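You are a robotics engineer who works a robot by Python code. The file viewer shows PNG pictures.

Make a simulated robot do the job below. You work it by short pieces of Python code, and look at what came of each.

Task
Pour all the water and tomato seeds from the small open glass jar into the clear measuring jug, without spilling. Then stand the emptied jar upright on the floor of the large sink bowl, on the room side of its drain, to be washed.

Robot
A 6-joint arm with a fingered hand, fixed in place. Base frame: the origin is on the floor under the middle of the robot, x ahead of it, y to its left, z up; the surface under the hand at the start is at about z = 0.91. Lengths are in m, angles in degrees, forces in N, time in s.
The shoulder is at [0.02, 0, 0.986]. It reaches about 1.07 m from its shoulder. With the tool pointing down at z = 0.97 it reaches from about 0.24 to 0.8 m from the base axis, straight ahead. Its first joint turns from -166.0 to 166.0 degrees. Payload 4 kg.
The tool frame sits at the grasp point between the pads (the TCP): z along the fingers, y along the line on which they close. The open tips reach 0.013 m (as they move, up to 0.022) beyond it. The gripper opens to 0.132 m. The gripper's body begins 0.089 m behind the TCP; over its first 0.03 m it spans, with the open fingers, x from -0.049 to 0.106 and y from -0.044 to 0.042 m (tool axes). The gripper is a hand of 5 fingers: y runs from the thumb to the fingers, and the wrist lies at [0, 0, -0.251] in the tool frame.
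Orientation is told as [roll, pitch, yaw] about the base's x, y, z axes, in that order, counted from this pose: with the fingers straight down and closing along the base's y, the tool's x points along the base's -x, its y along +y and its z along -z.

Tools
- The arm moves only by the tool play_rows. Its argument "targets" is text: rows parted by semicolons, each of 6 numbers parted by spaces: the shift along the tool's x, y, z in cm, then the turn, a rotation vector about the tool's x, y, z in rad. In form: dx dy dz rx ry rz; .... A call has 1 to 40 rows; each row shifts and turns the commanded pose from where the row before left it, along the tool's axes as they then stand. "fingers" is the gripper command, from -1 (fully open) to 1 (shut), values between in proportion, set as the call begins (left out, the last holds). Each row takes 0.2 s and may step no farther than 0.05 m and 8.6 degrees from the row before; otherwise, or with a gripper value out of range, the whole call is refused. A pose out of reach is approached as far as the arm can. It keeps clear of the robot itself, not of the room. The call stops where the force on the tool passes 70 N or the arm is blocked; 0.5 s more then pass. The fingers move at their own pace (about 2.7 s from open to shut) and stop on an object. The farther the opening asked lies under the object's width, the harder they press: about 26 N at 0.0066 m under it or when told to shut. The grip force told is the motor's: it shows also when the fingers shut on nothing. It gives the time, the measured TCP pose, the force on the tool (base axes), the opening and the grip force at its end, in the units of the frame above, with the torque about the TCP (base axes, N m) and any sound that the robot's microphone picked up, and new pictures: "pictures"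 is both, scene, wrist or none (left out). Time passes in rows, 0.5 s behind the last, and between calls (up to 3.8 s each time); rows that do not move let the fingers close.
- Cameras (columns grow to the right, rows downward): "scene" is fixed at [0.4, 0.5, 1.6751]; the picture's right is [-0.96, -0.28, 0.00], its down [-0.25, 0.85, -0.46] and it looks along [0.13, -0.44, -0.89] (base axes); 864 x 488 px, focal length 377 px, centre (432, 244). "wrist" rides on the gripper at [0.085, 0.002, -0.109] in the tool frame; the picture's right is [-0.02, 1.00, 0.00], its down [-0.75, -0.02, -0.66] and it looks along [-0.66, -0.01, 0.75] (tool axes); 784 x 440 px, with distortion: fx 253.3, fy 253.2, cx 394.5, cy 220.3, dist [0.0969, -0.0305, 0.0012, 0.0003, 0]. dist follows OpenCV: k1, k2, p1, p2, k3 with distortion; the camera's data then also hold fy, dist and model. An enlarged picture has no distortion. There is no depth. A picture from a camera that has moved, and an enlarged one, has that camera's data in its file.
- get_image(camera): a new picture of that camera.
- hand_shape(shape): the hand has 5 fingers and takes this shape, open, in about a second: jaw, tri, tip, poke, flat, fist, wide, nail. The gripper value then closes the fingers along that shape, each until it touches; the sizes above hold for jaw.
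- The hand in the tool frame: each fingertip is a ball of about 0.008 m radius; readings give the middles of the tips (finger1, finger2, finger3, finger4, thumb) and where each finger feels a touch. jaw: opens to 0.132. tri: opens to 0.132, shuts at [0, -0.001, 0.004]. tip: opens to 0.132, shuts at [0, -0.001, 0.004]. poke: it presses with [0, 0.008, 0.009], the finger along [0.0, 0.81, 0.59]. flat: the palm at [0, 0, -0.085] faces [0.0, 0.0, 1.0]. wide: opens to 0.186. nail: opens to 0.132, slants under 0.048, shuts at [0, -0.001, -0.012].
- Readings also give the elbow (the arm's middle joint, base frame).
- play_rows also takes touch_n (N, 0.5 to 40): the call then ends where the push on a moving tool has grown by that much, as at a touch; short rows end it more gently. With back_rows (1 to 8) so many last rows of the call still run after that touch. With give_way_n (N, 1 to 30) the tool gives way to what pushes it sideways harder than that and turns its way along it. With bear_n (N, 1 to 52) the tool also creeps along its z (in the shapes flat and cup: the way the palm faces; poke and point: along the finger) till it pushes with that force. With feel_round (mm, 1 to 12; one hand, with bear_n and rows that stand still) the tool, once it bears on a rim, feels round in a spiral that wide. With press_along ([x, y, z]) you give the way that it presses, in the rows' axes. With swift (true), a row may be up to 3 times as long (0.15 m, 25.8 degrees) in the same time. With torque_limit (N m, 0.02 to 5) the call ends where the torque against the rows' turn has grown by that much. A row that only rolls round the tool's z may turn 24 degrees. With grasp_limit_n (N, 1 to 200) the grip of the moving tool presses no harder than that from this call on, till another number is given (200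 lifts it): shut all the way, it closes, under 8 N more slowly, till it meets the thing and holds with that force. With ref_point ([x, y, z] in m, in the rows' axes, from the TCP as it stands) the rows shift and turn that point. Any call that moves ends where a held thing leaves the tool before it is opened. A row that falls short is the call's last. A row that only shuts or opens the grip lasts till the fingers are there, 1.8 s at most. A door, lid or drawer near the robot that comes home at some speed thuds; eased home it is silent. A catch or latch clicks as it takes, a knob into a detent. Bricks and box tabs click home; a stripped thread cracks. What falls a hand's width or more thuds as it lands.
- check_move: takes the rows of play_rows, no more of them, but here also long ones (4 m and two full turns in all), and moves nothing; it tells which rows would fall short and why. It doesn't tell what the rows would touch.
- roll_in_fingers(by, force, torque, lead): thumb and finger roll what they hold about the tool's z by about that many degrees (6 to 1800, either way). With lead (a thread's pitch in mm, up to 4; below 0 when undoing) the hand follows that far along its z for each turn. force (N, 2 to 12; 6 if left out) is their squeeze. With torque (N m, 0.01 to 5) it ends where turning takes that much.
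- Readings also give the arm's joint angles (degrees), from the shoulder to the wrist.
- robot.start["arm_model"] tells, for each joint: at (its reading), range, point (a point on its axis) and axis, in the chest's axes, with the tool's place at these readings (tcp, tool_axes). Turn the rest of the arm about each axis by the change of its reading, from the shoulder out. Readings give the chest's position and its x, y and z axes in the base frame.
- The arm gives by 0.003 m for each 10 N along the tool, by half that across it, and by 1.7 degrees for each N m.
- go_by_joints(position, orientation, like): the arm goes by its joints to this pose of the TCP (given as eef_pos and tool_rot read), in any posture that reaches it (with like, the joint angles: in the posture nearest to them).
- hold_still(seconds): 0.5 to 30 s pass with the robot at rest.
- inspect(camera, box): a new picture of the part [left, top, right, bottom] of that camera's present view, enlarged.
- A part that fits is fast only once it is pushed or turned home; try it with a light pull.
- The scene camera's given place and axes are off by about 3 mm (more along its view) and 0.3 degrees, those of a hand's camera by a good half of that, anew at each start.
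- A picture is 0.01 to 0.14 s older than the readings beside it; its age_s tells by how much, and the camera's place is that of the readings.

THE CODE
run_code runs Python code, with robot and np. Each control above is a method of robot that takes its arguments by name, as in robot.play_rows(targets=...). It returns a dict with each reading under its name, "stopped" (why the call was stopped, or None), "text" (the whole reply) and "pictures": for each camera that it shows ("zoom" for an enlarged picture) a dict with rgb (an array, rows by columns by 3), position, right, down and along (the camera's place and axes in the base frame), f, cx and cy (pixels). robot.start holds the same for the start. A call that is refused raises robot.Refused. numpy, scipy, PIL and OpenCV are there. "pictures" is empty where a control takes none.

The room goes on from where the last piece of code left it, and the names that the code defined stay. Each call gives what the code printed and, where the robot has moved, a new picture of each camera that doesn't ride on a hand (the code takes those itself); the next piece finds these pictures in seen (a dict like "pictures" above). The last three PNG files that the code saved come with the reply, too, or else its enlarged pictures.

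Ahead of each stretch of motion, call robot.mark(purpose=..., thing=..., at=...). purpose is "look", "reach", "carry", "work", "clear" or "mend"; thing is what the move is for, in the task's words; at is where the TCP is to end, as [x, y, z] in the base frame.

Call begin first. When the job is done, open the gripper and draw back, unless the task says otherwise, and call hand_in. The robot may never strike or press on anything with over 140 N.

Request:
begin()

```text
The code runs in /workdir/runs/start0.
clock: 0.0
eef_pos: [0.3263, 0.1932, 1.2928]
tool_rot: [-0.1, 0.1, 0.1]
force: [-0.4, -0.5, 0.6]
torque: [0.01, -0.02, -0.01]
opening: 0.1319
gripper_force: 0.1
shape: jaw
fingertips: [[0.0352, 0.0734, 0.0045], [0.0121, 0.0753, 0.0047], [-0.0124, 0.0743, 0.0052], [-0.0354, 0.0741, 0.0058], [0.0004, -0.0759, 0.0026]]
joint angles: [-32.2, -2.9, 0.0, 82.8, -0.1, 100.2, -57.7]
elbow: [0.0357, 0.0102, 1.4394]
chest position: [0.0001, -0.0007, 0.9865]
chest axes: [[1.0, 0.0, 0.0], [0.0, 1.0, 0.0], [0.0, 0.0, 1.0]]
at 0 s; pictures: scene
```

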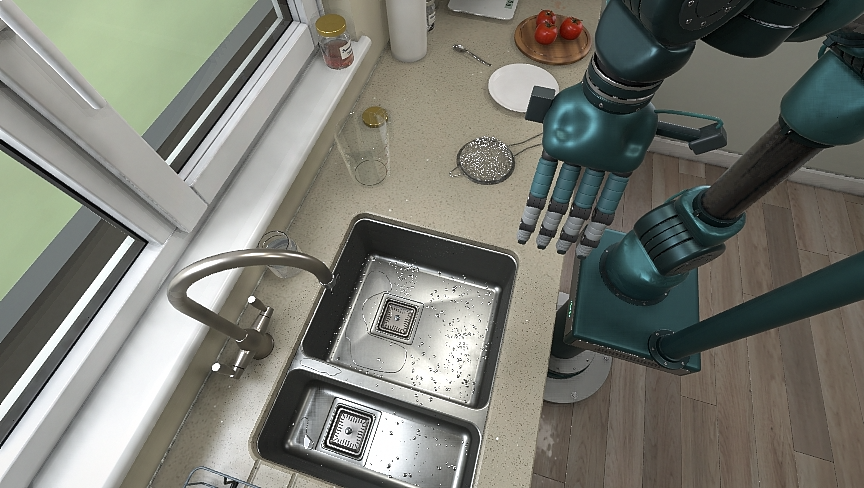

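```python
import json
s=robot.start
print({k:(v if k!='pictures' else None) for k,v in s.items()})
print({k:v for k,v in s['pictures']['scene'].items() if k!='rgb'})
from PIL import Image
a=robot.inspect(camera='scene',box=[220,200,360,300])
Image.fromarray(a['pictures']['zoom']['rgb']).save('z1.png')
print({k:v for k,v in a['pictures']['zoom'].items() if k!='rgb'})
b=robot.inspect(camera='scene',box=[290,85,440,205])
Image.fromarray(b['pictures']['zoom']['rgb']).save('z2.png')
c=robot.get_image(camera='wrist')
Image.fromarray(c['pictures']['wrist']['rgb']).save('w0.png')
print({k:v for k,v in c['pictures']['wrist'].items() if k!='rgb'})
```

```text
{'stopped': None, 'text': 'clock: 0.0\neef_pos: [0.3263, 0.1932, 1.2928]\ntool_rot: [-0.1, 0.1, 0.1]\nforce: [-0.4, -0.5, 0.6]\ntorque: [0.01, -0.02, -0.01]\nopening: 0.1319\ngripper_force: 0.1\nshape: jaw\nfingertips: [[0.0352, 0.0734, 0.0045], [0.0121, 0.0753, 0.0047], [-0.0124, 0.0743, 0.0052], [-0.0354, 0.0741, 0.0058], [0.0004, -0.0759, 0.0026]]\njoint angles: [-32.2, -2.9, 0.0, 82.8, -0.1, 100.2, -57.7]\nelbow: [0.0357, 0.0102, 1.4394]\nchest position: [0.0001, -0.0007, 0.9865]\nchest axes: [[1.0, 0.0, 0.0], [0.0, 1.0, 0.0], [0.0, 0.0, 1.0]]', 'clock': 0.0, 'eef_pos': [0.3263, 0.1932, 1.2928], 'tool_rot': [-0.1, 0.1, 0.1], 'force': [-0.4, -0.5, 0.6], 'torque': [0.01, -0.02, -0.01], 'opening': 0.1319, 'gripper_force': 0.1, 'shape': 'jaw', 'fingertips': [[0.0352, 0.0734, 0.0045], [0.0121, 0.0753, 0.0047], [-0.0124, 0.0743, 0.0052], [-0.0354, 0.0741, 0.0058], [0.0004, -0.0759, 0.0026]], 'joint angles': [-32.2, -2.9, 0.0, 82.8, -0.1, 100.2, -57.7], 'elbow': [0.0357, 0.0102, 1.4394], 'chest position': [0.0001, -0.0007, 0.9865], 'chest axes': [[1.0, 0.0, 0.0], [0.0, 1.0, 0.0], [0.0, 0.0, 1.0]], 'pictures': None, 'arm_model':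 {'at': [-32.2, -2.93, 0.0, 82.75, -0.09, 100.17, -57.71], 'range': [[-164.0, 164.0], [-84.0, 118.0], [0.0, 0.0], [2.0, 147.0], [-84.0, 84.0], [-115.0, 115.0], [-172.0, 172.0]], 'point': [[0.02, 0.0, -0.1761], [0.02, 0.0, 0.0], [0.0141, -0.0037, 0.1362], [0.0344, 0.0091, 0.4562], [0.256, 0.1486, 0.5442], [0.3259, 0.1928, 0.559], [0.3259, 0.1928, 0.489]], 'axis': [[0.0, 0.0, -1.0], [-0.5329, 0.8462, 0.0], [0.0, 0.0, 0.0], [-0.5329, 0.8462, 0.0], [0.1495, 0.0941, -0.9843], [-0.5341, 0.8454, -0.0003], [0.0002, -0.0002, -1.0]], 'slides': [False, False, False, False, False, False, False], 'tcp': [0.326, 0.1928, 0.3077], 'tool_axes': [[-1.0, 0.0, -0.0002], [0.0, 1.0, -0.0002], [0.0002, -0.0002, -1.0]]}}
{'position': array([0.4   , 0.5   , 1.6751]), 'right': array([-0.9605, -0.2781,  0.    ]), 'down': array([-0.2468,  0.8525, -0.4607]), 'along': array([ 0.1281, -0.4425, -0.8875]), 'f': 376.8, 'cx': 432.0, 'cy': 244.0, 'age_s': 0.058}
{'position': array([0.4   , 0.5   , 1.6751]), 'right': array([-0.9605, -0.2781,  0.    ]), 'down': array([-0.2468,  0.8525, -0.4607]), 'along': array([ 0.1281, -0.4425, -0.8875]), 'f': 1838.9, 'cx': 1125.0, 'cy': 214.7, 'age_s': 0.058}
{'position': array([0.2417, 0.1942, 1.4018]), 'right': array([ 2.010e-02,  9.998e-01, -3.000e-04]), 'down': array([ 0.7519, -0.0149,  0.6591]), 'along': array([ 0.659 , -0.0134, -0.752 ]), 'f': 253.3, 'cx': 394.5, 'cy': 220.3, 'fy': 253.2, 'dist': array([ 0.0969, -0.0305,  0.0012,  0.0003,  0.    ]), 'model': 'radial', 'age_s': 0.028}
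at 0 s; pictures: z1.png, z2.png, w0.png
```

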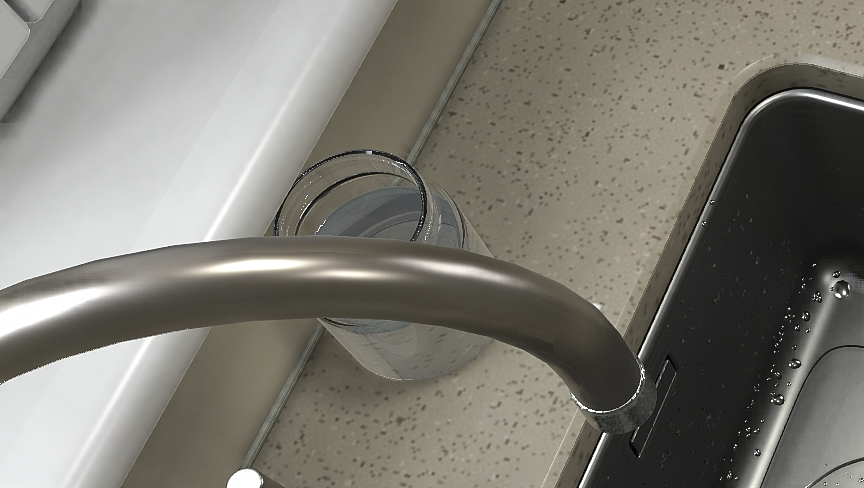

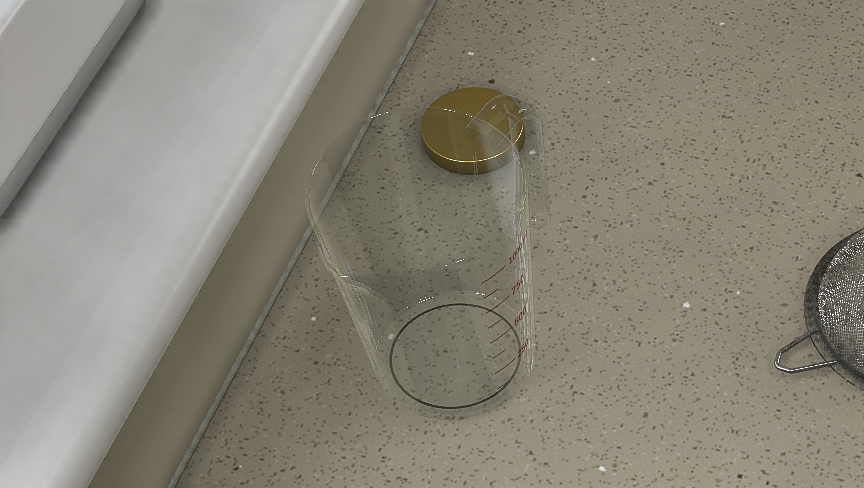

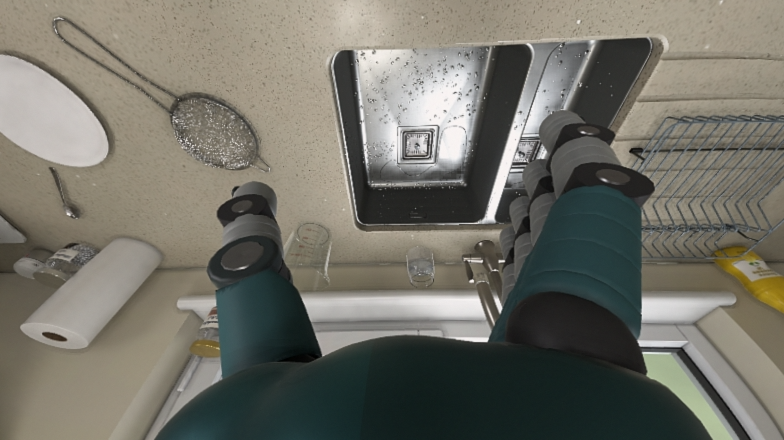

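```python
def save(p,name):
    Image.fromarray(p['rgb']).save(name)
def cam(p): return {k:v for k,v in p.items() if k!='rgb'}
Z={}
Z['s_jar']=a['pictures']['zoom']; Z['s_jug']=b['pictures']['zoom']; Z['w0']=c['pictures']['wrist']; Z['s0']=s['pictures']['scene']
def zoom(camera,box,name):
    r=robot.inspect(camera=camera,box=box)
    p=r['pictures']['zoom']; Z[name]=p; save(p,name+'.png'); print(name,p['rgb'].shape,cam(p)); return p
zoom('wrist',[375,230,470,300],'w_jar')
zoom('wrist',[260,205,370,300],'w_jug')
zoom('wrist',[310,20,560,300],'w_sink')
```

```text
w_jar (443, 784, 3) {'position': array([0.2417, 0.1942, 1.4018]), 'right': array([ 2.010e-02,  9.998e-01, -3.000e-04]), 'down': array([ 0.7519, -0.0149,  0.6591]), 'along': array([ 0.659 , -0.0134, -0.752 ]), 'f': 1620.1, 'cx': 214.9, 'cy': -61.5, 'age_s': 0.028}
w_jug (443, 784, 3) {'position': array([0.2417, 0.1942, 1.4018]), 'right': array([ 2.010e-02,  9.998e-01, -3.000e-04]), 'down': array([ 0.7519, -0.0149,  0.6591]), 'along': array([ 0.659 , -0.0134, -0.752 ]), 'f': 1193.3, 'cx': 758.7, 'cy': 72.0, 'age_s': 0.028}
w_sink (443, 784, 3) {'position': array([0.2417, 0.1942, 1.4018]), 'right': array([ 2.010e-02,  9.998e-01, -3.000e-04]), 'down': array([ 0.7519, -0.0149,  0.6591]), 'along': array([ 0.659 , -0.0134, -0.752 ]), 'f': 415.0, 'cx': 329.5, 'cy': 314.3, 'age_s': 0.028}
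at 0 s; pictures: w_jar.png, w_jug.png, w_sink.png
```

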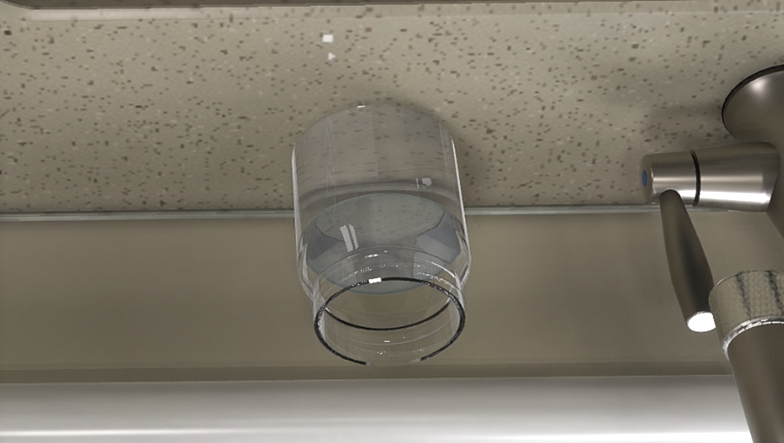

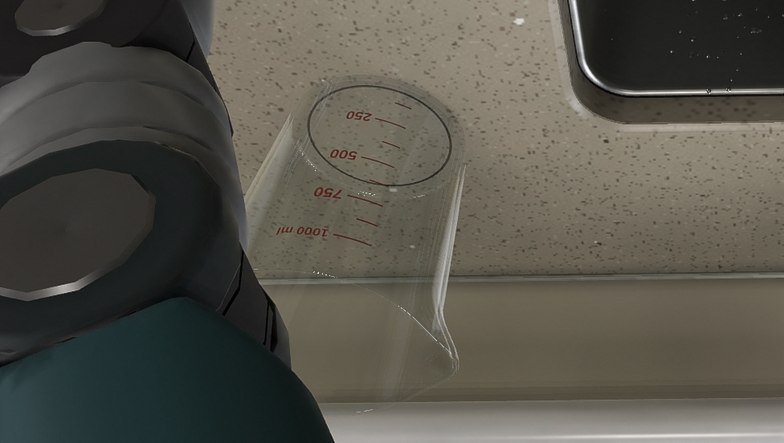

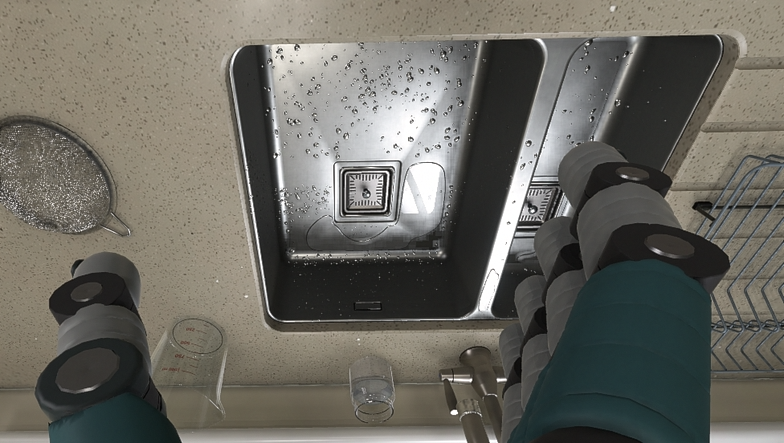

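```python
import cv2
def ray(p,u,v):
    if 'dist' in p:
        K=np.array([[p['f'],0,p['cx']],[0,p.get('fy',p['f']),p['cy']],[0,0,1]])
        x,y=cv2.undistortPoints(np.array([[[u,v]]],float),K,np.array(p['dist']))[0,0]
    else:
        x=(u-p['cx'])/p['f']; y=(v-p['cy'])/p['f']
    d=np.array(p['along'])+x*np.array(p['right'])+y*np.array(p['down'])
    return np.array(p['position']),d/np.linalg.norm(d)
def atz(p,u,v,z):
    o,d=ray(p,u,v); return o+d*(z-o[2])/d[2]
def tri(*obs):
    A=np.zeros((3,3));B=np.zeros(3);R=[]
    for p,u,v in obs:
        o,d=ray(p,u,v);M=np.eye(3)-np.outer(d,d);A+=M;B+=M@o;R.append((o,M))
    X=np.linalg.solve(A,B)
    return X.round(4),[round(float(np.linalg.norm(M@(X-o))),4) for o,M in R]
def proj(p,X):
    X=np.atleast_2d(X)-np.array(p['position'])
    x=X@p['right']/(X@p['along']);y=X@p['down']/(X@p['along'])
    if 'dist' in p:
        k1,k2,p1,p2,k3=p['dist'];r2=x*x+y*y;g=1+k1*r2+k2*r2**2+k3*r2**3
        x,y=x*g+2*p1*x*y+p2*(r2+2*x*x),y*g+p1*(r2+2*y*y)+2*p2*x*y
    return np.stack([x*p['f']+p['cx'],y*p.get('fy',p['f'])+p['cy']],1)
print('jug bottom',tri((Z['s_jug'],455.5,356),(Z['w_jug'],380,135)))
print('white speck',tri((Z['s_jug'],601,468),(Z['w_jug'],519,21)))
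print('jar mouth',tri((Z['s_jar'],351,210),(Z['w_jar'],390,322)))
print('drain',tri((Z['s0'],397,317),(Z['w_sink'],366,191)))
print('spout',tri((Z['s_jar'],615,410),(Z['w_jar'],755,285)))
zoom('scene',[245,215,315,290],'s_jar2')
zoom('scene',[280,195,540,420],'s_sink')
zoom('scene',[150,215,360,400],'s_tap')
```

```text
jug bottom (array([ 0.7157, -0.033 ,  0.9113]), [0.0005, 0.0005])
white speck (array([0.5791, 0.075 , 0.9867]), [0.0066, 0.0066])
jar mouth (array([0.8015, 0.2539, 1.0055]), [0.0015, 0.0015])
drain (array([0.567 , 0.251 , 0.7015]), [0.0025, 0.0025])
spout (array([0.6168, 0.3381, 1.1242]), [0.0002, 0.0002])
s_jar2 (488, 864, 3) {'position': array([0.4   , 0.5   , 1.6751]), 'right': array([-0.9605, -0.2781,  0.    ]), 'down': array([-0.2468,  0.8525, -0.4607]), 'along': array([ 0.1281, -0.4425, -0.8875]), 'f': 2451.9, 'cx': 1421.0, 'cy': 188.7, 'age_s': 0.058}
s_sink (488, 864, 3) {'position': array([0.4   , 0.5   , 1.6751]), 'right': array([-0.9605, -0.2781,  0.    ]), 'down': array([-0.2468,  0.8525, -0.4607]), 'along': array([ 0.1281, -0.4425, -0.8875]), 'f': 817.3, 'cx': 479.7, 'cy': 106.3, 'age_s': 0.058}
s_tap (488, 864, 3) {'position': array([0.4   , 0.5   , 1.6751]), 'right': array([-0.9605, -0.2781,  0.    ]), 'down': array([-0.2468,  0.8525, -0.4607]), 'along': array([ 0.1281, -0.4425, -0.8875]), 'f': 994.0, 'cx': 898.9, 'cy': 76.5, 'age_s': 0.058}
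at 0 s; pictures: s_jar2.png, s_sink.png, s_tap.png
```

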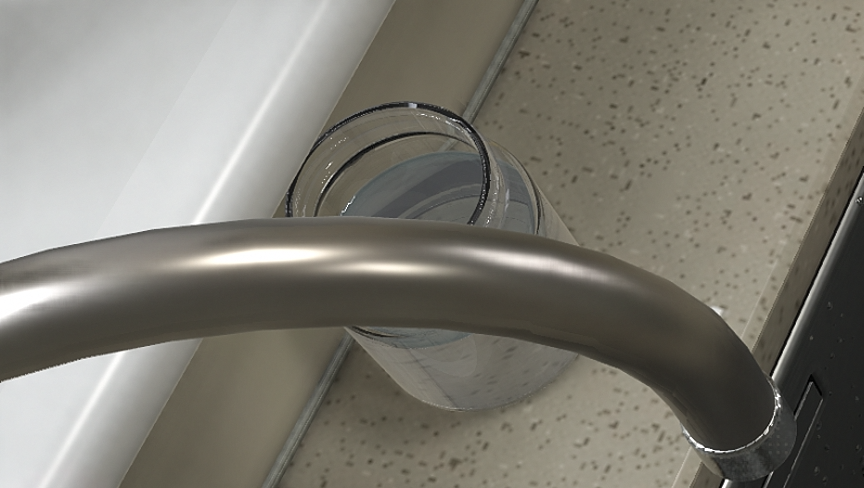

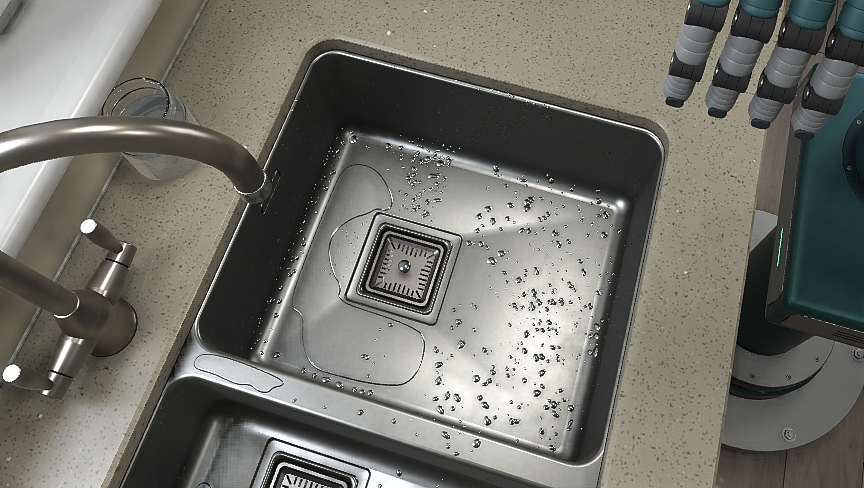

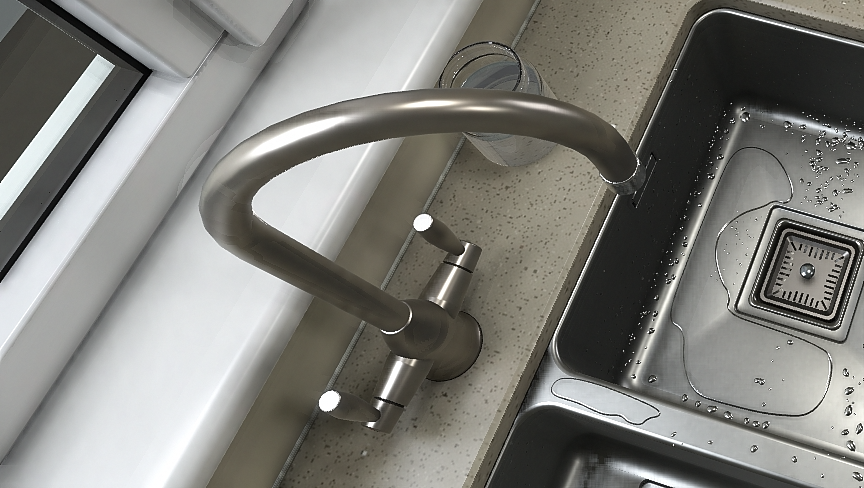

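```python
from scipy.optimize import least_squares
def fitcircle(obs,x0,fixz=None):
    def res(q):
        r=[]
        z=q[3] if fixz is None else fixz
        for p,pts in obs:
            for u,v in pts:
                X=atz(p,u,v,z); r.append(np.hypot(X[0]-q[0],X[1]-q[1])-q[2])
        return r
    o=least_squares(res,x0); return o.x.round(4),np.abs(o.fun).max().round(4)
print('jar mouth',fitcircle([(Z['s_jar2'],[(287,210),(300,165),(340,123),(410,102),(460,117),(487,155),(489,190),(478,220)]),(Z['w_jar'],[(314,322),(330,293),(375,279),(430,283),(458,300),(466,320),(450,345),(420,361),(366,364),(330,348)])],[.8,.254,.03,1.0]))
print('jar base',fitcircle([(Z['s_jar2'],[(410,394),(460,410),(510,403),(550,383),(575,357)]),(Z['w_jar'],[(296,145),(320,117),(362,103),(410,106),(445,124)])],[.8,.254,.035],0.911))
print('jug ring',fitcircle([(Z['s_jug'],[(390,360),(410,320),(460,304),(505,320),(521,350),(500,390),(450,408),(405,392)]),(Z['w_jug'],[(308,120),(325,92),(360,85),(420,103),(451,145),(435,177),(400,186),(340,168)])],[.71,-.03,.04,.91]))
print('jug rim',fitcircle([(Z['s_jug'],[(308,190),(318,158),(375,116),(440,109),(490,125),(520,160),(455,262),(430,270)]),(Z['w_jug'],[(322,272),(365,290),(405,311),(365,411),(400,403)])],[.71,-.03,.055,1.06]))
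for n in ['s_jug','w_jug']:
    pass
zoom('scene',[328,100,400,192],'s_jug2')
zoom('wrist',[275,215,345,295],'w_jug2')
zoom('wrist',[380,220,540,345],'w_tap')
```

```text
jar mouth (array([0.8021, 0.2546, 0.0309, 1.004 ]), np.float64(0.0013))
jar base (array([0.8038, 0.255 , 0.0355]), np.float64(0.0014))
jug ring (array([ 0.7156, -0.0327,  0.0403,  0.913 ]), np.float64(0.0027))
jug rim (array([ 0.7166, -0.0338,  0.0587,  1.0558]), np.float64(0.0016))
s_jug2 (488, 864, 3) {'position': array([0.4   , 0.5   , 1.6751]), 'right': array([-0.9605, -0.2781,  0.    ]), 'down': array([-0.2468,  0.8525, -0.4607]), 'along': array([ 0.1281, -0.4425, -0.8875]), 'f': 1998.8, 'cx': 792.7, 'cy': 763.8, 'age_s': 0.058}
w_jug2 (443, 784, 3) {'position': array([0.2417, 0.1942, 1.4018]), 'right': array([ 2.010e-02,  9.998e-01, -3.000e-04]), 'down': array([ 0.7519, -0.0149,  0.6591]), 'along': array([ 0.659 , -0.0134, -0.752 ]), 'f': 1419.9, 'cx': 857.7, 'cy': 29.8, 'age_s': 0.028}
w_tap (443, 784, 3) {'position': array([0.2417, 0.1942, 1.4018]), 'right': array([ 2.010e-02,  9.998e-01, -3.000e-04]), 'down': array([ 0.7519, -0.0149,  0.6591]), 'along': array([ 0.659 , -0.0134, -0.752 ]), 'f': 918.4, 'cx': 161.5, 'cy': 1.2, 'age_s': 0.028}
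at 0 s; pictures: s_jug2.png, w_jug2.png, w_tap.png
```

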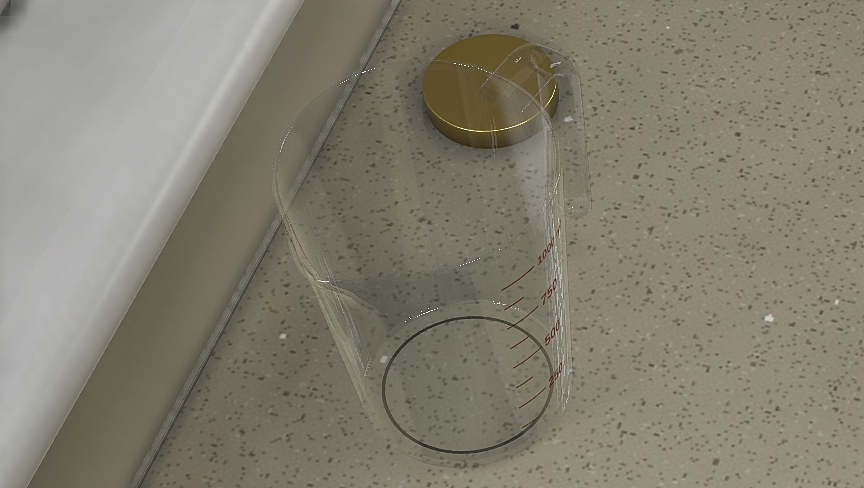

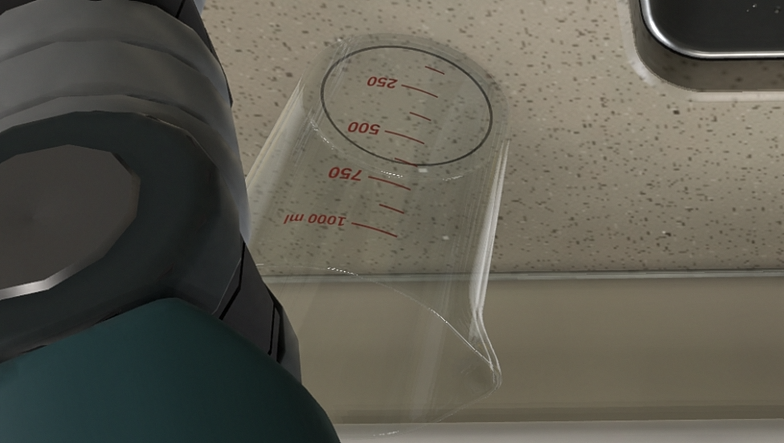

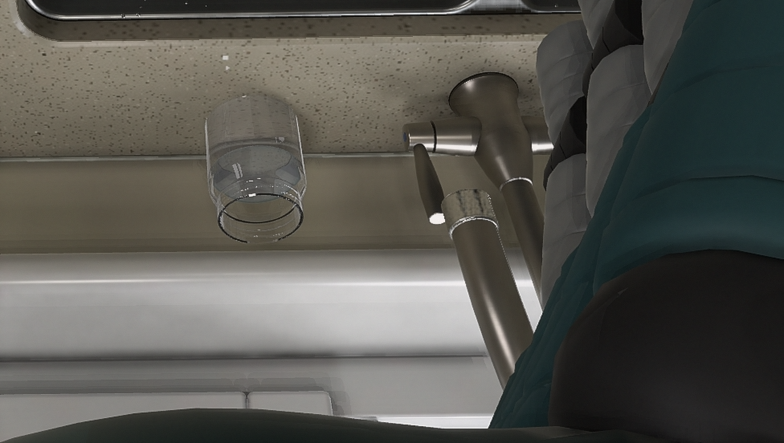

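```python
print('lever tip',tri((Z['s_tap'],423,222),(Z['w_tap'],436,218)))
print('lever root',tri((Z['s_tap'],470,250),(Z['w_tap'],408,136)))
print('neck ring',tri((Z['s_tap'],397,316),(Z['w_tap'],516,188)))
print('spout end',tri((Z['s_tap'],627,180),(Z['w_tap'],467,203)))
print('tap base',atz(Z['s_tap'],450,346,.911),atz(Z['w_tap'],483,96,.911))
print('jug spout',tri((Z['s_jug2'],312,280),(Z['w_jug2'],499,380)))
print('white speck',tri((Z['s_jug2'],768,318),(Z['w_jug2'],768,318)))
print('wall foot',[atz(Z['s_jug2'],*q,.911).round(3) for q in [(140,484),(395,5)]],[atz(Z['w_tap'],*q,.911).round(3) for q in [(10,160),(380,155)]])
def plane_line(p,a,b):
    o,d1=ray(p,*a);_,d2=ray(p,*b);n=np.cross(d1,d2);return o,n/np.linalg.norm(n)
def line2(l1,l2,y):
    A=np.array([l1[1],l2[1],[0,1,0]]);B=np.array([l1[0]@l1[1],l2[0]@l2[1],y]);return np.linalg.solve(A,B).round(3)
# sill edge rays
for nm,p,q in [('scene sill edge',Z['s_jar2'],(395,0)),('scene sill edge',Z['s_jar2'],(120,488)),('wrist sill edge',Z['w_tap'],(200,252)),('wrist sill back',Z['w_tap'],(200,360))]:
    o,d=ray(p,*q)
    print(nm,[(o+d*(z-o[2])/d[2]).round(3).tolist() for z in (0.95,1.0,1.03,1.06)])
print('sink top', [atz(Z['s_sink'],*q,.911).round(3) for q in [(320,40),(500,82),(660,122),(668,150),(640,310),(603,470),(190,330),(255,180)]])
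print('sink top w', [atz(Z['w_sink'],*q,.911).round(3) for q in [(225,60),(250,43),(400,39),(530,36),(265,320),(285,330),(400,329)]])
print('corner floor',tri((Z['s_sink'],352,136),(Z['w_sink'],292,256)))
print('drain corners',tri((Z['s_sink'],378,211),(Z['w_sink'],335,222)),tri((Z['s_sink'],461,236),(Z['w_sink'],334,162)),tri((Z['s_sink'],434,324),(Z['w_sink'],402,161)),tri((Z['s_sink'],343,298),(Z['w_sink'],397,221)))
print('divider',tri((Z['s_sink'],196,358),(Z['w_sink'],483,311)))
for z in (.70,.71,.72):print(z,[atz(Z['s_sink'],*q,z).round(3) for q in [(352,136),(620,205),(570,450),(270,360)]])
```

```text
lever tip (array([0.7774, 0.3737, 1.0223]), [0.0002, 0.0002])
lever root (array([0.7751, 0.3691, 0.9497]), [0.001, 0.001])
neck ring (array([0.7745, 0.4345, 0.9999]), [0.0002, 0.0002])
spout end (array([0.6142, 0.3369, 1.1286]), [0.0011, 0.0011])
tap base [0.77356145 0.43526501 0.911     ] [0.77524608 0.43459344 0.911     ]
jug spout (array([0.734 , 0.036 , 1.0562]), [0.0001, 0.0001])
white speck (array([0.5023, 0.1572, 1.2206]), [0.0186, 0.0186])
wall foot [array([0.842, 0.063, 0.911]), array([ 0.843, -0.262,  0.911])] [array([0.846, 0.055, 0.911]), array([0.846, 0.364, 0.911])]
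scene sill edge [[0.867, 0.167, 0.95], [0.835, 0.19, 1.0], [0.816, 0.203, 1.03], [0.796, 0.217, 1.06]]
scene sill edge [[0.867, 0.353, 0.95], [0.835, 0.363, 1.0], [0.815, 0.37, 1.03], [0.796, 0.376, 1.06]]
wrist sill edge [[0.925, 0.214, 0.95], [0.849, 0.211, 1.0], [0.804, 0.21, 1.03], [0.759, 0.209, 1.06]]
wrist sill back [[1.113, 0.215, 0.95], [1.017, 0.213, 1.0], [0.959, 0.211, 1.03], [0.901, 0.21, 1.06]]
sink top [array([0.702, 0.089, 0.911]), array([0.498, 0.085, 0.911]), array([0.325, 0.084, 0.911]), array([0.311, 0.114, 0.911]), array([0.307, 0.283, 0.911]), array([0.311, 0.426, 0.911]), array([0.702, 0.417, 0.911]), array([0.704, 0.262, 0.911])]
sink top w [array([0.324, 0.085, 0.911]), array([0.31 , 0.113, 0.911]), array([0.309, 0.263, 0.911]), array([0.309, 0.391, 0.911]), array([0.682, 0.083, 0.911]), array([0.704, 0.112, 0.911]), array([0.706, 0.299, 0.911])]
corner floor (array([0.683 , 0.1131, 0.7255]), [0.0004, 0.0004])
drain corners (array([0.6195, 0.1964, 0.7123]), [0.0003, 0.0003]) (array([0.5118, 0.1959, 0.7027]), [0.0006, 0.0006]) (array([0.5101, 0.3096, 0.7096]), [0.001, 0.001]) (array([0.6229, 0.3108, 0.7086]), [0.0016, 0.0016])
divider (array([0.6948, 0.437 , 0.8842]), [0.0017, 0.0017])
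0.7 [array([0.69 , 0.103, 0.7  ]), array([0.331, 0.1  , 0.7  ]), array([0.326, 0.397, 0.7  ]), array([0.682, 0.399, 0.7  ])]
0.71 [array([0.687, 0.107, 0.71 ]), array([0.332, 0.104, 0.71 ]), array([0.327, 0.398, 0.71 ]), array([0.679, 0.4  , 0.71 ])]
0.72 [array([0.684, 0.111, 0.72 ]), array([0.333, 0.108, 0.72 ]), array([0.328, 0.399, 0.72 ]), array([0.676, 0.401, 0.72 ])]
at 0 s; pictures: none, as the robot has not moved
```

```python
zoom('scene',[490,0,864,270],'s_hand')
zoom('scene',[300,0,440,100],'s_sillend')
zoom('wrist',[160,270,260,370],'w_sillend')
```

```text
s_hand (488, 864, 3) {'position': array([0.4   , 0.5   , 1.6751]), 'right': array([-0.9605, -0.2781,  0.    ]), 'down': array([-0.2468,  0.8525, -0.4607]), 'along': array([ 0.1281, -0.4425, -0.8875]), 'f': 681.1, 'cx': 83.2, 'cy': 441.0, 'age_s': 0.058}
s_sillend (488, 864, 3) {'position': array([0.4   , 0.5   , 1.6751]), 'right': array([-0.9605, -0.2781,  0.    ]), 'down': array([-0.2468,  0.8525, -0.4607]), 'along': array([ 0.1281, -0.4425, -0.8875]), 'f': 1838.9, 'cx': 734.6, 'cy': 1190.7, 'age_s': 0.058}
w_sillend (443, 784, 3) {'position': array([0.2417, 0.1942, 1.4018]), 'right': array([ 2.010e-02,  9.998e-01, -3.000e-04]), 'down': array([ 0.7519, -0.0149,  0.6591]), 'along': array([ 0.659 , -0.0134, -0.752 ]), 'f': 1167.9, 'cx': 1199.4, 'cy': -215.6, 'age_s': 0.028}
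at 0 s; pictures: s_hand.png, s_sillend.png, w_sillend.png
```

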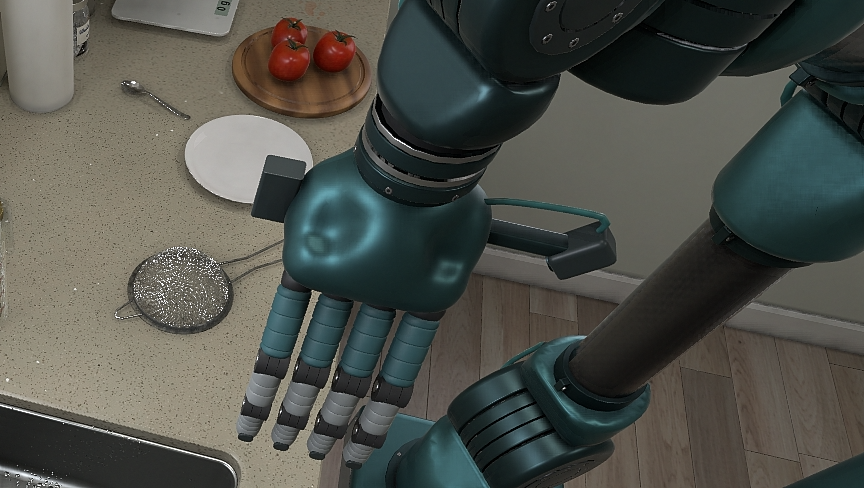

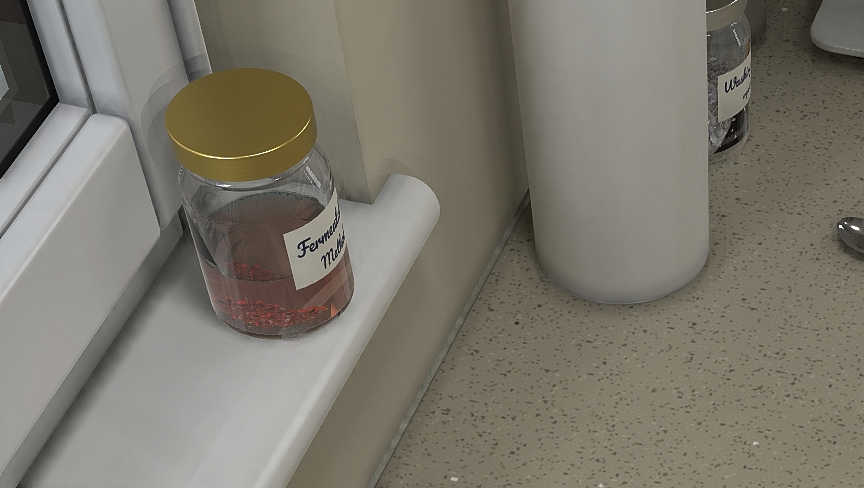

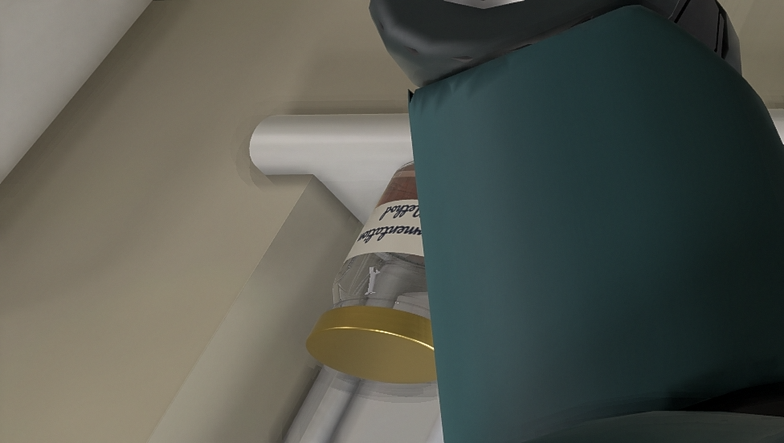

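```python
print('sill/wall corner',tri((Z['s_sillend'],371,204),(Z['w_sillend'],314,175)))
print('sill end at wall',tri((Z['s_sillend'],391,174),(Z['w_sillend'],268,175)))
print('sill nose',tri((Z['s_sillend'],438,205),(Z['w_sillend'],255,127)))
def aty(p,u,v,y):
    o,d=ray(p,u,v); return o+d*(y-o[1])/d[1]
tcp0=np.array(s['eef_pos'])
for nm,q,dy in [('cam',(616,262),.015),('cam',(612,228),.0),('cam',(558,280),.015),('cam',(548,256),.015),('box',(251,215),.015),('box',(266,155),-.015),('box',(305,160),-.015),('cuffL',(357,160),0),('cuffR',(490,170),0),('wrL',(378,75),0),('wrR',(558,95),0)]:
    X=aty(Z['s_hand'],*q,tcp0[1]+dy)-tcp0; print(nm,(X*[-1,1,-1]).round(3))
zoom('wrist',[0,215,130,310],'w_other')
zoom('wrist',[398,243,446,292],'w_jar3')
```

```text
sill/wall corner (array([ 0.8413, -0.3268,  1.0469]), [0.0014, 0.0014])
sill end at wall (array([ 0.8397, -0.3522,  1.0476]), [0.0015, 0.0015])
sill nose (array([ 0.8175, -0.3579,  1.0304]), [0.0014, 0.0014])
cam [ 0.111  0.015 -0.129]
cam [ 0.106  0.    -0.136]
cam [ 0.095  0.015 -0.111]
cam [ 0.082  0.015 -0.125]
box [-0.064  0.015 -0.112]
box [-0.064 -0.015 -0.127]
box [-0.044 -0.015 -0.129]
cuffL [-0.021  0.    -0.146]
cuffR [ 0.039  0.    -0.154]
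wrL [-0.027  0.    -0.19 ]
wrR [ 0.046  0.    -0.195]
w_other (443, 784, 3) {'position': array([0.2417, 0.1942, 1.4018]), 'right': array([ 2.010e-02,  9.998e-01, -3.000e-04]), 'down': array([ 0.7519, -0.0149,  0.6591]), 'along': array([ 0.659 , -0.0134, -0.752 ]), 'f': 1257.4, 'cx': 1927.5, 'cy': 27.7, 'age_s': 0.028}
w_jar3 (443, 784, 3) {'position': array([0.2417, 0.1942, 1.4018]), 'right': array([ 2.010e-02,  9.998e-01, -3.000e-04]), 'down': array([ 0.7519, -0.0149,  0.6591]), 'along': array([ 0.659 , -0.0134, -0.752 ]), 'f': 2314.4, 'cx': 141.8, 'cy': -206.4, 'age_s': 0.028}
at 0 s; pictures: w_other.png, w_jar3.png
```

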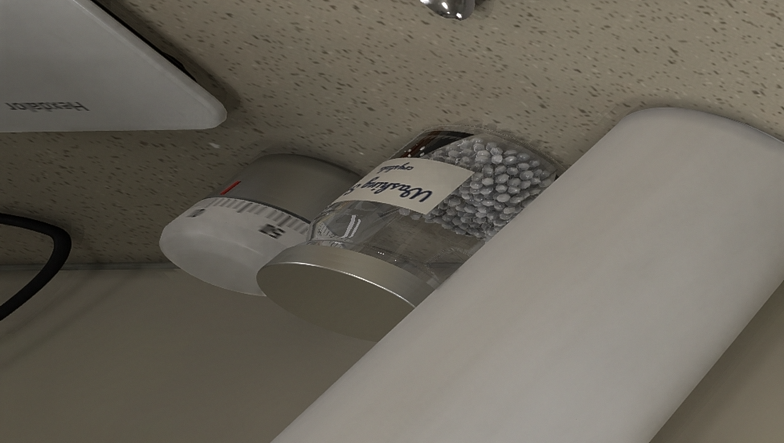

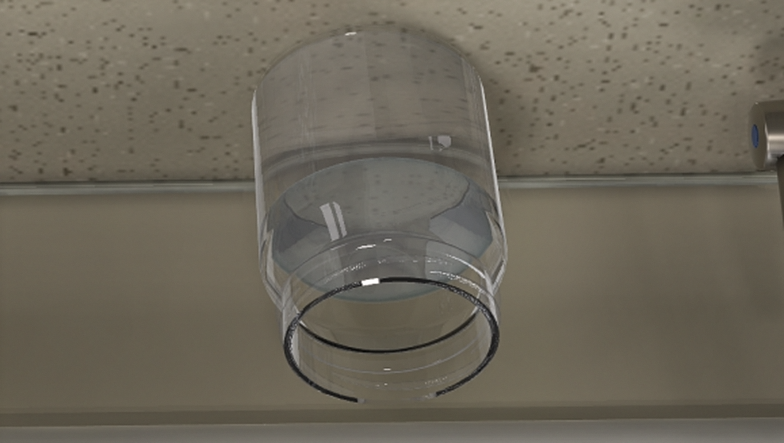

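```python
def circ(c,r,z,n=90):
    t=np.linspace(0,2*np.pi,n);return np.stack([c[0]+r*np.cos(t),c[1]+r*np.sin(t),np.full(n,z)],1)
def overlay(p,curves,name):
    im=p['rgb'].copy()
    for C,col in curves:
        for u,v in proj(p,C): 
            if abs(u)<5000 and abs(v)<5000: cv2.circle(im,(int(round(u)),int(round(v))),1,col,-1)
    Image.fromarray(im).save(name)
J=np.array([0.803,0.2548])
cs=[(circ(J,.036,.913),(255,0,0)),(circ(J,.036,.975),(0,255,0)),(circ(J,.031,1.004),(255,255,0)),(circ(J,.033,.965),(0,0,255))]
overlay(Z['w_jar3'],cs,'o1.png');overlay(Z['s_jar2'],cs,'o2.png')
for q in [(382,157),(382,301),(385,231),(385,352),(385,143)]:
    o,d=ray(Z['w_jar3'],*q)
    print(q,[(r,round(float((o+d*(J[0]+r-o[0])/d[0])[2]),4)) for r in (-.036,-.033,-.030,.028,.033)])
```

```text
(382, 157) [(-0.036, 0.9646), (-0.033, 0.9621), (-0.03, 0.9596), (0.028, 0.9113), (0.033, 0.9071)]
(382, 301) [(-0.036, 1.0154), (-0.033, 1.0132), (-0.03, 1.011), (0.028, 0.9683), (0.033, 0.9646)]
(385, 231) [(-0.036, 0.9914), (-0.033, 0.9891), (-0.03, 0.9868), (0.028, 0.9414), (0.033, 0.9375)]
(385, 352) [(-0.036, 1.0321), (-0.033, 1.03), (-0.03, 1.0278), (0.028, 0.987), (0.033, 0.9835)]
(385, 143) [(-0.036, 0.9593), (-0.033, 0.9568), (-0.03, 0.9542), (0.028, 0.9054), (0.033, 0.9012)]
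at 0 s; pictures: o1.png, o2.png
```

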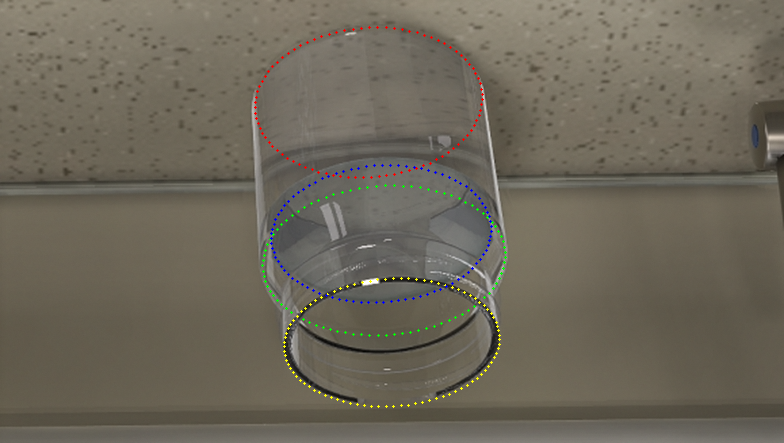

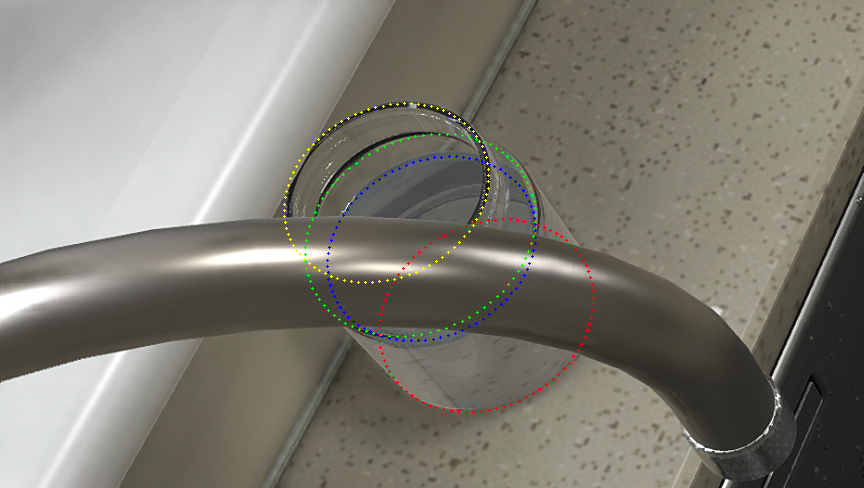

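```python
from scipy.spatial.transform import Rotation as Rot, Slerp
AM=s['arm_model']; CH=np.array([0,0,0.9855])
PT=np.array(AM['point']);AX=np.array(AM['axis']);Q0=np.array(AM['at']);RG=np.array(AM['range'])
R0=np.diag([-1.,1,-1]); IDX=[0,1,3,4,5,6]
def fk(q,full=False):
    R=np.eye(3);t=np.zeros(3);pts={}
    for i in IDX:
        pts[i]=R@PT[i]+t+CH
        Ri=Rot.from_rotvec(AX[i]/np.linalg.norm(AX[i])*np.radians(q[i]-Q0[i])).as_matrix()
        t=R@(PT[i]-Ri@PT[i])+t;R=R@Ri
    p=R@np.array(AM['tcp'])+t+CH
    return (p,R@R0,pts) if full else (p,R@R0)
def ik(p,R,q0):
    def res(x):
        q=np.zeros(7);q[IDX]=x;pp,RR=fk(q)
        return np.r_[(pp-p)*1000,Rot.from_matrix(RR@R.T).as_rotvec()*200]
    lo,hi=RG[IDX,0],RG[IDX,1]
    o=least_squares(res,np.clip(np.array(q0)[IDX],lo+.01,hi-.01),bounds=(lo,hi))
    q=np.zeros(7);q[IDX]=o.x;return q,float(np.linalg.norm(o.fun))
def Rz(a):return Rot.from_euler('z',a,degrees=True).as_matrix()
def Ry(a):return Rot.from_euler('y',a,degrees=True).as_matrix()
def Rx(a):return Rot.from_euler('x',a,degrees=True).as_matrix()
def ori(head,phi,roll=0): return Rz(head)@Ry(-phi)@R0@Rz(roll)   # phi: angle of fingers from straight down
# tap arch
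A=np.array([.7745,.4345,1.0]);B=np.array([.614,.337,1.128]);n=np.cross(B-A,[0,0,1]);n/=np.linalg.norm(n)
TAP=[]
for q in [(397,316),(330,282),(262,245),(228,205),(260,158),(340,125),(430,110),(520,112),(590,135),(627,180)]:
    o,d=ray(Z['s_tap'],*q);TAP.append(o+d*((A-o)@n)/(d@n))
TAP=np.array(TAP);print(TAP.round(3))
PHI=45
for nm,p,R,q0 in [('grasp',[.797,.253,.962],ori(17,PHI),[-17,40,0,90,0,20,-90]),
   ('prepour',[.70,0.03,1.12],ori(3,PHI),[0,20,0,90,0,20,-90]),
   ('pour90',[.70,0.02,1.12],ori(0,65,90),[0,20,0,90,0,20,0]),
   ('pourend',[.72,-0.03,1.14],ori(0,92,180),[0,20,0,120,0,-40,90]),
   ]+[('sink%d'%h,[.44,.255,.765],ori(h,PHI),[-20,60,0,90,-40,60,140]) for h in (120,135,150,165,180,195)]:
    best=min([ik(np.array(p),R,qq) for qq in (q0,[q0[0],q0[1],0,q0[3],-q0[4],q0[5],q0[6]],[q0[0],q0[1],0,q0[3],0,100,90])],key=lambda r:round(r[1],1))
    print(nm,best[0].round(0),round(best[1],2),[v.round(3).tolist() for k,v in fk(best[0],True)[2].items() if k in(3,4,5)])
```

```text
[[0.775 0.435 0.999]
 [0.776 0.436 1.085]
 [0.777 0.436 1.157]
 [0.765 0.429 1.21 ]
 [0.735 0.41  1.248]
 [0.699 0.389 1.261]
 [0.666 0.369 1.256]
 [0.637 0.351 1.234]
 [0.617 0.339 1.193]
 [0.614 0.337 1.126]]
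grasp [-18.  40.   0.  85.   1.  10. -89.] 0.0 [[0.326, 0.102, 1.309], [0.561, 0.181, 1.187], [0.627, 0.201, 1.14]]
prepour [ -2.  16.   0.  99.  -1.  20. -90.] 0.0 [[0.182, 0.006, 1.412], [0.446, 0.017, 1.333], [0.522, 0.021, 1.298]]
pour90 [ -3.  14.   0. 115.   3. -13.   2.] 0.0 [[0.168, 0.008, 1.417], [0.407, 0.021, 1.279], [0.472, 0.02, 1.226]]
pourend [  6.  22.   0. 122. -10. -55.  82.] 0.0 [[0.224, -0.02, 1.393], [0.418, -0.04, 1.198], [0.469, -0.03, 1.131]]
sink120 [ -4.  50.   0. 113. -47.  29. 172.] 7.96 [[0.394, 0.026, 1.246], [0.511, 0.034, 0.996], [0.523, 0.097, 0.941]]
sink135 [ -7.  53.   0. 103. -50.  43. 171.] 0.0 [[0.405, 0.046, 1.226], [0.552, 0.063, 0.992], [0.566, 0.129, 0.943]]
sink150 [-10.  56.   0.  95. -52.  55. 167.] 0.0 [[0.414, 0.068, 1.206], [0.58, 0.096, 0.987], [0.594, 0.166, 0.943]]
sink165 [-13.  59.   0.  87. -55.  66. 163.] 0.0 [[0.419, 0.093, 1.186], [0.601, 0.136, 0.983], [0.612, 0.209, 0.943]]
sink180 [-17.  61.   0.  81. -56.  75. 157.] 0.0 [[0.419, 0.122, 1.171], [0.61, 0.18, 0.98], [0.618, 0.255, 0.943]]
sink195 [-22.  61.   0.  80. -43.  83. 138.] 0.0 [[0.406, 0.156, 1.174], [0.597, 0.233, 0.99], [0.612, 0.301, 0.943]]
at 0 s; pictures: none, as the robot has not moved
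```

```python
from scipy.interpolate import CubicSpline, PchipInterpolator
def seg(a,b,r,n=6):
    a,b=np.array(a,float),np.array(b,float);return [np.r_[a+(b-a)*t,r] for t in np.linspace(0,1,n)]
def hand_spheres(half):
    S=[]
    for x in (.035,.012,-.012,-.035):
        S+=seg([x,half+.008,.010],[x,half*.6+.040,-.035],.010)+seg([x,half*.6+.040,-.035],[x,.033,-.09],.012)
    S+=seg([0,-half-.010,.009],[0,-half*.6-.042,-.035],.012)+seg([0,-half*.6-.042,-.035],[0,-.033,-.09],.015)
    for x in (-.033,0,.033):
        for y in (-.028,0,.028):
            for z in (-.103,-.121):S.append([x,y,z,.019])
    S+=seg([-.053,0,-.12],[-.053,0,-.12],.019,1)+seg([.05,0,-.125],[.095,0,-.125],.021,4)
    S+=seg([0,0,-.15],[0,0,-.19],.037,3)+seg([0,0,-.205],[0,0,-.251],.055,3)
    return np.array(S)
def jar_pts(pg,Rg):
    P=[circ(J,r,z,24) for r,z in [(.036,.912),(.036,.93),(.036,.955),(.036,.978),(.031,.99),(.031,1.004)]]
    P=(np.vstack(P)-pg)@Rg;return np.c_[P,np.zeros(len(P))]
JUG=np.array([.7163,-.0335]);JUGZ=1.056
TAPP=np.vstack([np.linspace(TAP[i],TAP[i+1],8) for i in range(len(TAP)-1)])
LEV=np.vstack([np.linspace([.777,.372,.95],[.777,.373,1.02],8),np.linspace([.775,.372,.95],[.775,.435,.95],8)])
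def boxd(P,lo,hi):
    d=np.maximum(np.array(lo)-P,P-np.array(hi));return np.linalg.norm(np.maximum(d,0),axis=1)+np.minimum(d.max(1),0)
def clear(W):
    P,r=W[:,:3],W[:,3];o={}
    o['tap']=(np.linalg.norm(P[:,None]-TAPP,axis=2).min(1)-r-.014).min()
    o['lever']=(np.linalg.norm(P[:,None]-LEV,axis=2).min(1)-r-.012).min()
    o['sill']=(boxd(P,[.817,-.36,1.015],[1,1,1.048])-r).min()
    o['wall']=(np.minimum(boxd(P,[.842,-1,0],[1,1,1.02]),.92-P[:,0])-r).min()
    o['top']=(np.min([boxd(P,[.15,-1,0],[.85,.09,.911]),boxd(P,[.15,-1,0],[.315,1,.911]),boxd(P,[.697,-1,0],[.85,1,.911]),boxd(P,[.15,.41,0],[.85,1,.911])],0)-r).min()
    o['floor']=(P[:,2]-.715-r).min()
    rr=np.hypot(*(P[:,:2]-JUG).T);d=np.stack([rr-.060,P[:,2]-JUGZ],1)
    dj=np.linalg.norm(np.maximum(d,0),axis=1)+np.minimum(d.max(1),0)
    o['jug']=(np.minimum(dj,np.linalg.norm(P-[.734,.036,1.05],axis=1)-.006)-r).min()
    return o
def world(S,p,R): return np.c_[S[:,:3]@R.T+p,S[:,3]]
def check(path,S,q,label='',every=1,jar=None):
    worst={};Q=[];emax=0
    for k,(p,R) in enumerate(path):
        q,e=ik(p,R,q);Q.append(q);emax=max(emax,e);pts=fk(q,True)[2]
        W=np.vstack([world(S,p,R),seg(pts[3],pts[4],.05,8),seg(pts[4],pts[5],.058,3)])
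        for nm,WW in (('',W),)+((('jar-',world(jar,p,R)),) if jar is not None else ()):
            for kk,v in clear(WW).items():
                if v<worst.get(nm+kk,(9,0))[0]:worst[nm+kk]=(round(float(v),3),k)
    Q=np.array(Q);print(label,len(path),'ikerr',round(emax,2),{k:v for k,v in worst.items() if v[0]<.08});print('  max dq',np.abs(np.diff(Q,axis=0)).max(0).round(1),'end q',Q[-1].round(0),'min',Q.min(0).round(0),'max',Q.max(0).round(0))
    return Q
def rows(path,start):
    p0,R_0=start;out=[];mx=[0,0]
    for p,R in path:
        d=R_0.T@(p-p0)*100;rv=Rot.from_matrix(R_0.T@R).as_rotvec()
        mx=[max(mx[0],np.linalg.norm(d)),max(mx[1],np.degrees(np.linalg.norm(rv)))]
        out.append(' '.join('%.3f'%x for x in d)+' '+' '.join('%.5f'%x for x in rv));p0,R_0=p,R
    print('rows',len(out),'max step cm/deg',np.round(mx,2));return '; '.join(out)
def pose(r): return np.array(r['eef_pos']),Rot.from_euler('xyz',r['tool_rot'],degrees=True).as_matrix()@R0
def ease(n): 
    t=np.arange(1,n+1)/n;return .5-.5*np.cos(np.pi*t)
HEAD=15;Rg=ori(HEAD,45)
pg=np.r_[J,.953]-Rg[:,2]*.009
print('grasp TCP',pg.round(4))
ppre=pg-Rg[:,2]*.085
P0=pose(s)
ctrl=np.array([P0[0],[.52,.15,1.24],ppre-Rg[:,2]*.11+[0,-.015,0],ppre])
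def bez(c,t):
    c=[np.array(x,float) for x in c]
    while len(c)>1:c=[a+(b-a)*t for a,b in zip(c[:-1],c[1:])]
    return c[0]
sl=Slerp([0,1],Rot.from_matrix([P0[1],Rg]))
path1=[(bez(ctrl,t),sl(min(1,t*1.1)).as_matrix()) for t in ease(17)]
Q1=check(path1,hand_spheres(.06),Q0,'approach')
path2=[(ppre+(pg-ppre)*t,Rg) for t in ease(7)]
Q2=check(path2,hand_spheres(.052),Q1[-1],'in')
r1=rows(path1,P0)
print(robot.check_move(targets=r1+'; '+rows(path2,path1[-1]))['text'])
o,d=ray(Z['s0'],97,103);print('window handle',[(o+d*(x-o[0])/d[0]).round(3) for x in (.86,.9,.93)])
print('frame foot',atz(Z['s0'],205,215,1.047),atz(Z['s_sillend'],185,235,1.047))
```

```text
grasp TCP [0.7969 0.2532 0.9594]
approach 17 ikerr 87.98 {'tap': (0.036, 10), 'lever': (0.047, 16), 'sill': (0.042, 16), 'wall': (0.067, 16), 'top': (0.067, 16)}
  max dq [ 8.4  8.6  0.  11.6 35.9  3.4 28.3] end q [-11.  66.   0.   2. -84.  86. -10.] min [-32.  -3.   0.   2. -84.  86. -57.] max [-11.  66.   0.  83.  -1. 100.   4.]
in 7 ikerr 88.79 {'tap': (0.06, 6), 'lever': (0.027, 6), 'sill': (0.02, 4), 'wall': (0.011, 6), 'top': (0.007, 6)}
  max dq [0.7 1.6 0.  0.  8.  2.8 9.1] end q [ -9.  73.   0.   2. -60.  76. -38.] min [-11.  66.   0.   2. -84.  76. -38.] max [ -9.  73.   0.   2. -60.  86. -10.]
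rows 17 max step cm/deg [4.92 4.81]
rows 7 max step cm/deg [1.89 0.  ]
would fall short: row 5, 6, 7, 8, 9, 10, 11, 12, 13, 14, 15, 16, 18, 19, 20, 21, 22, 23 (row 5: joint 4 at its end (1 is at the shoulder); short by 0.011 m and 1.0 degrees; another posture of the arm reaches the last pose)
fingertips at the last pose, as now bent (base frame): [[0.758, 0.319, 0.932], [0.773, 0.323, 0.949], [0.79, 0.327, 0.966], [0.805, 0.331, 0.982], [0.819, 0.18, 0.958]]
window handle [array([0.86 , 0.28 , 1.369]), array([0.9  , 0.261, 1.342]), array([0.93 , 0.246, 1.322])]
frame foot [0.93499337 0.24894014 1.047     ] [ 0.92668964 -0.27771354  1.047     ]
at 0 s; pictures: scene
```

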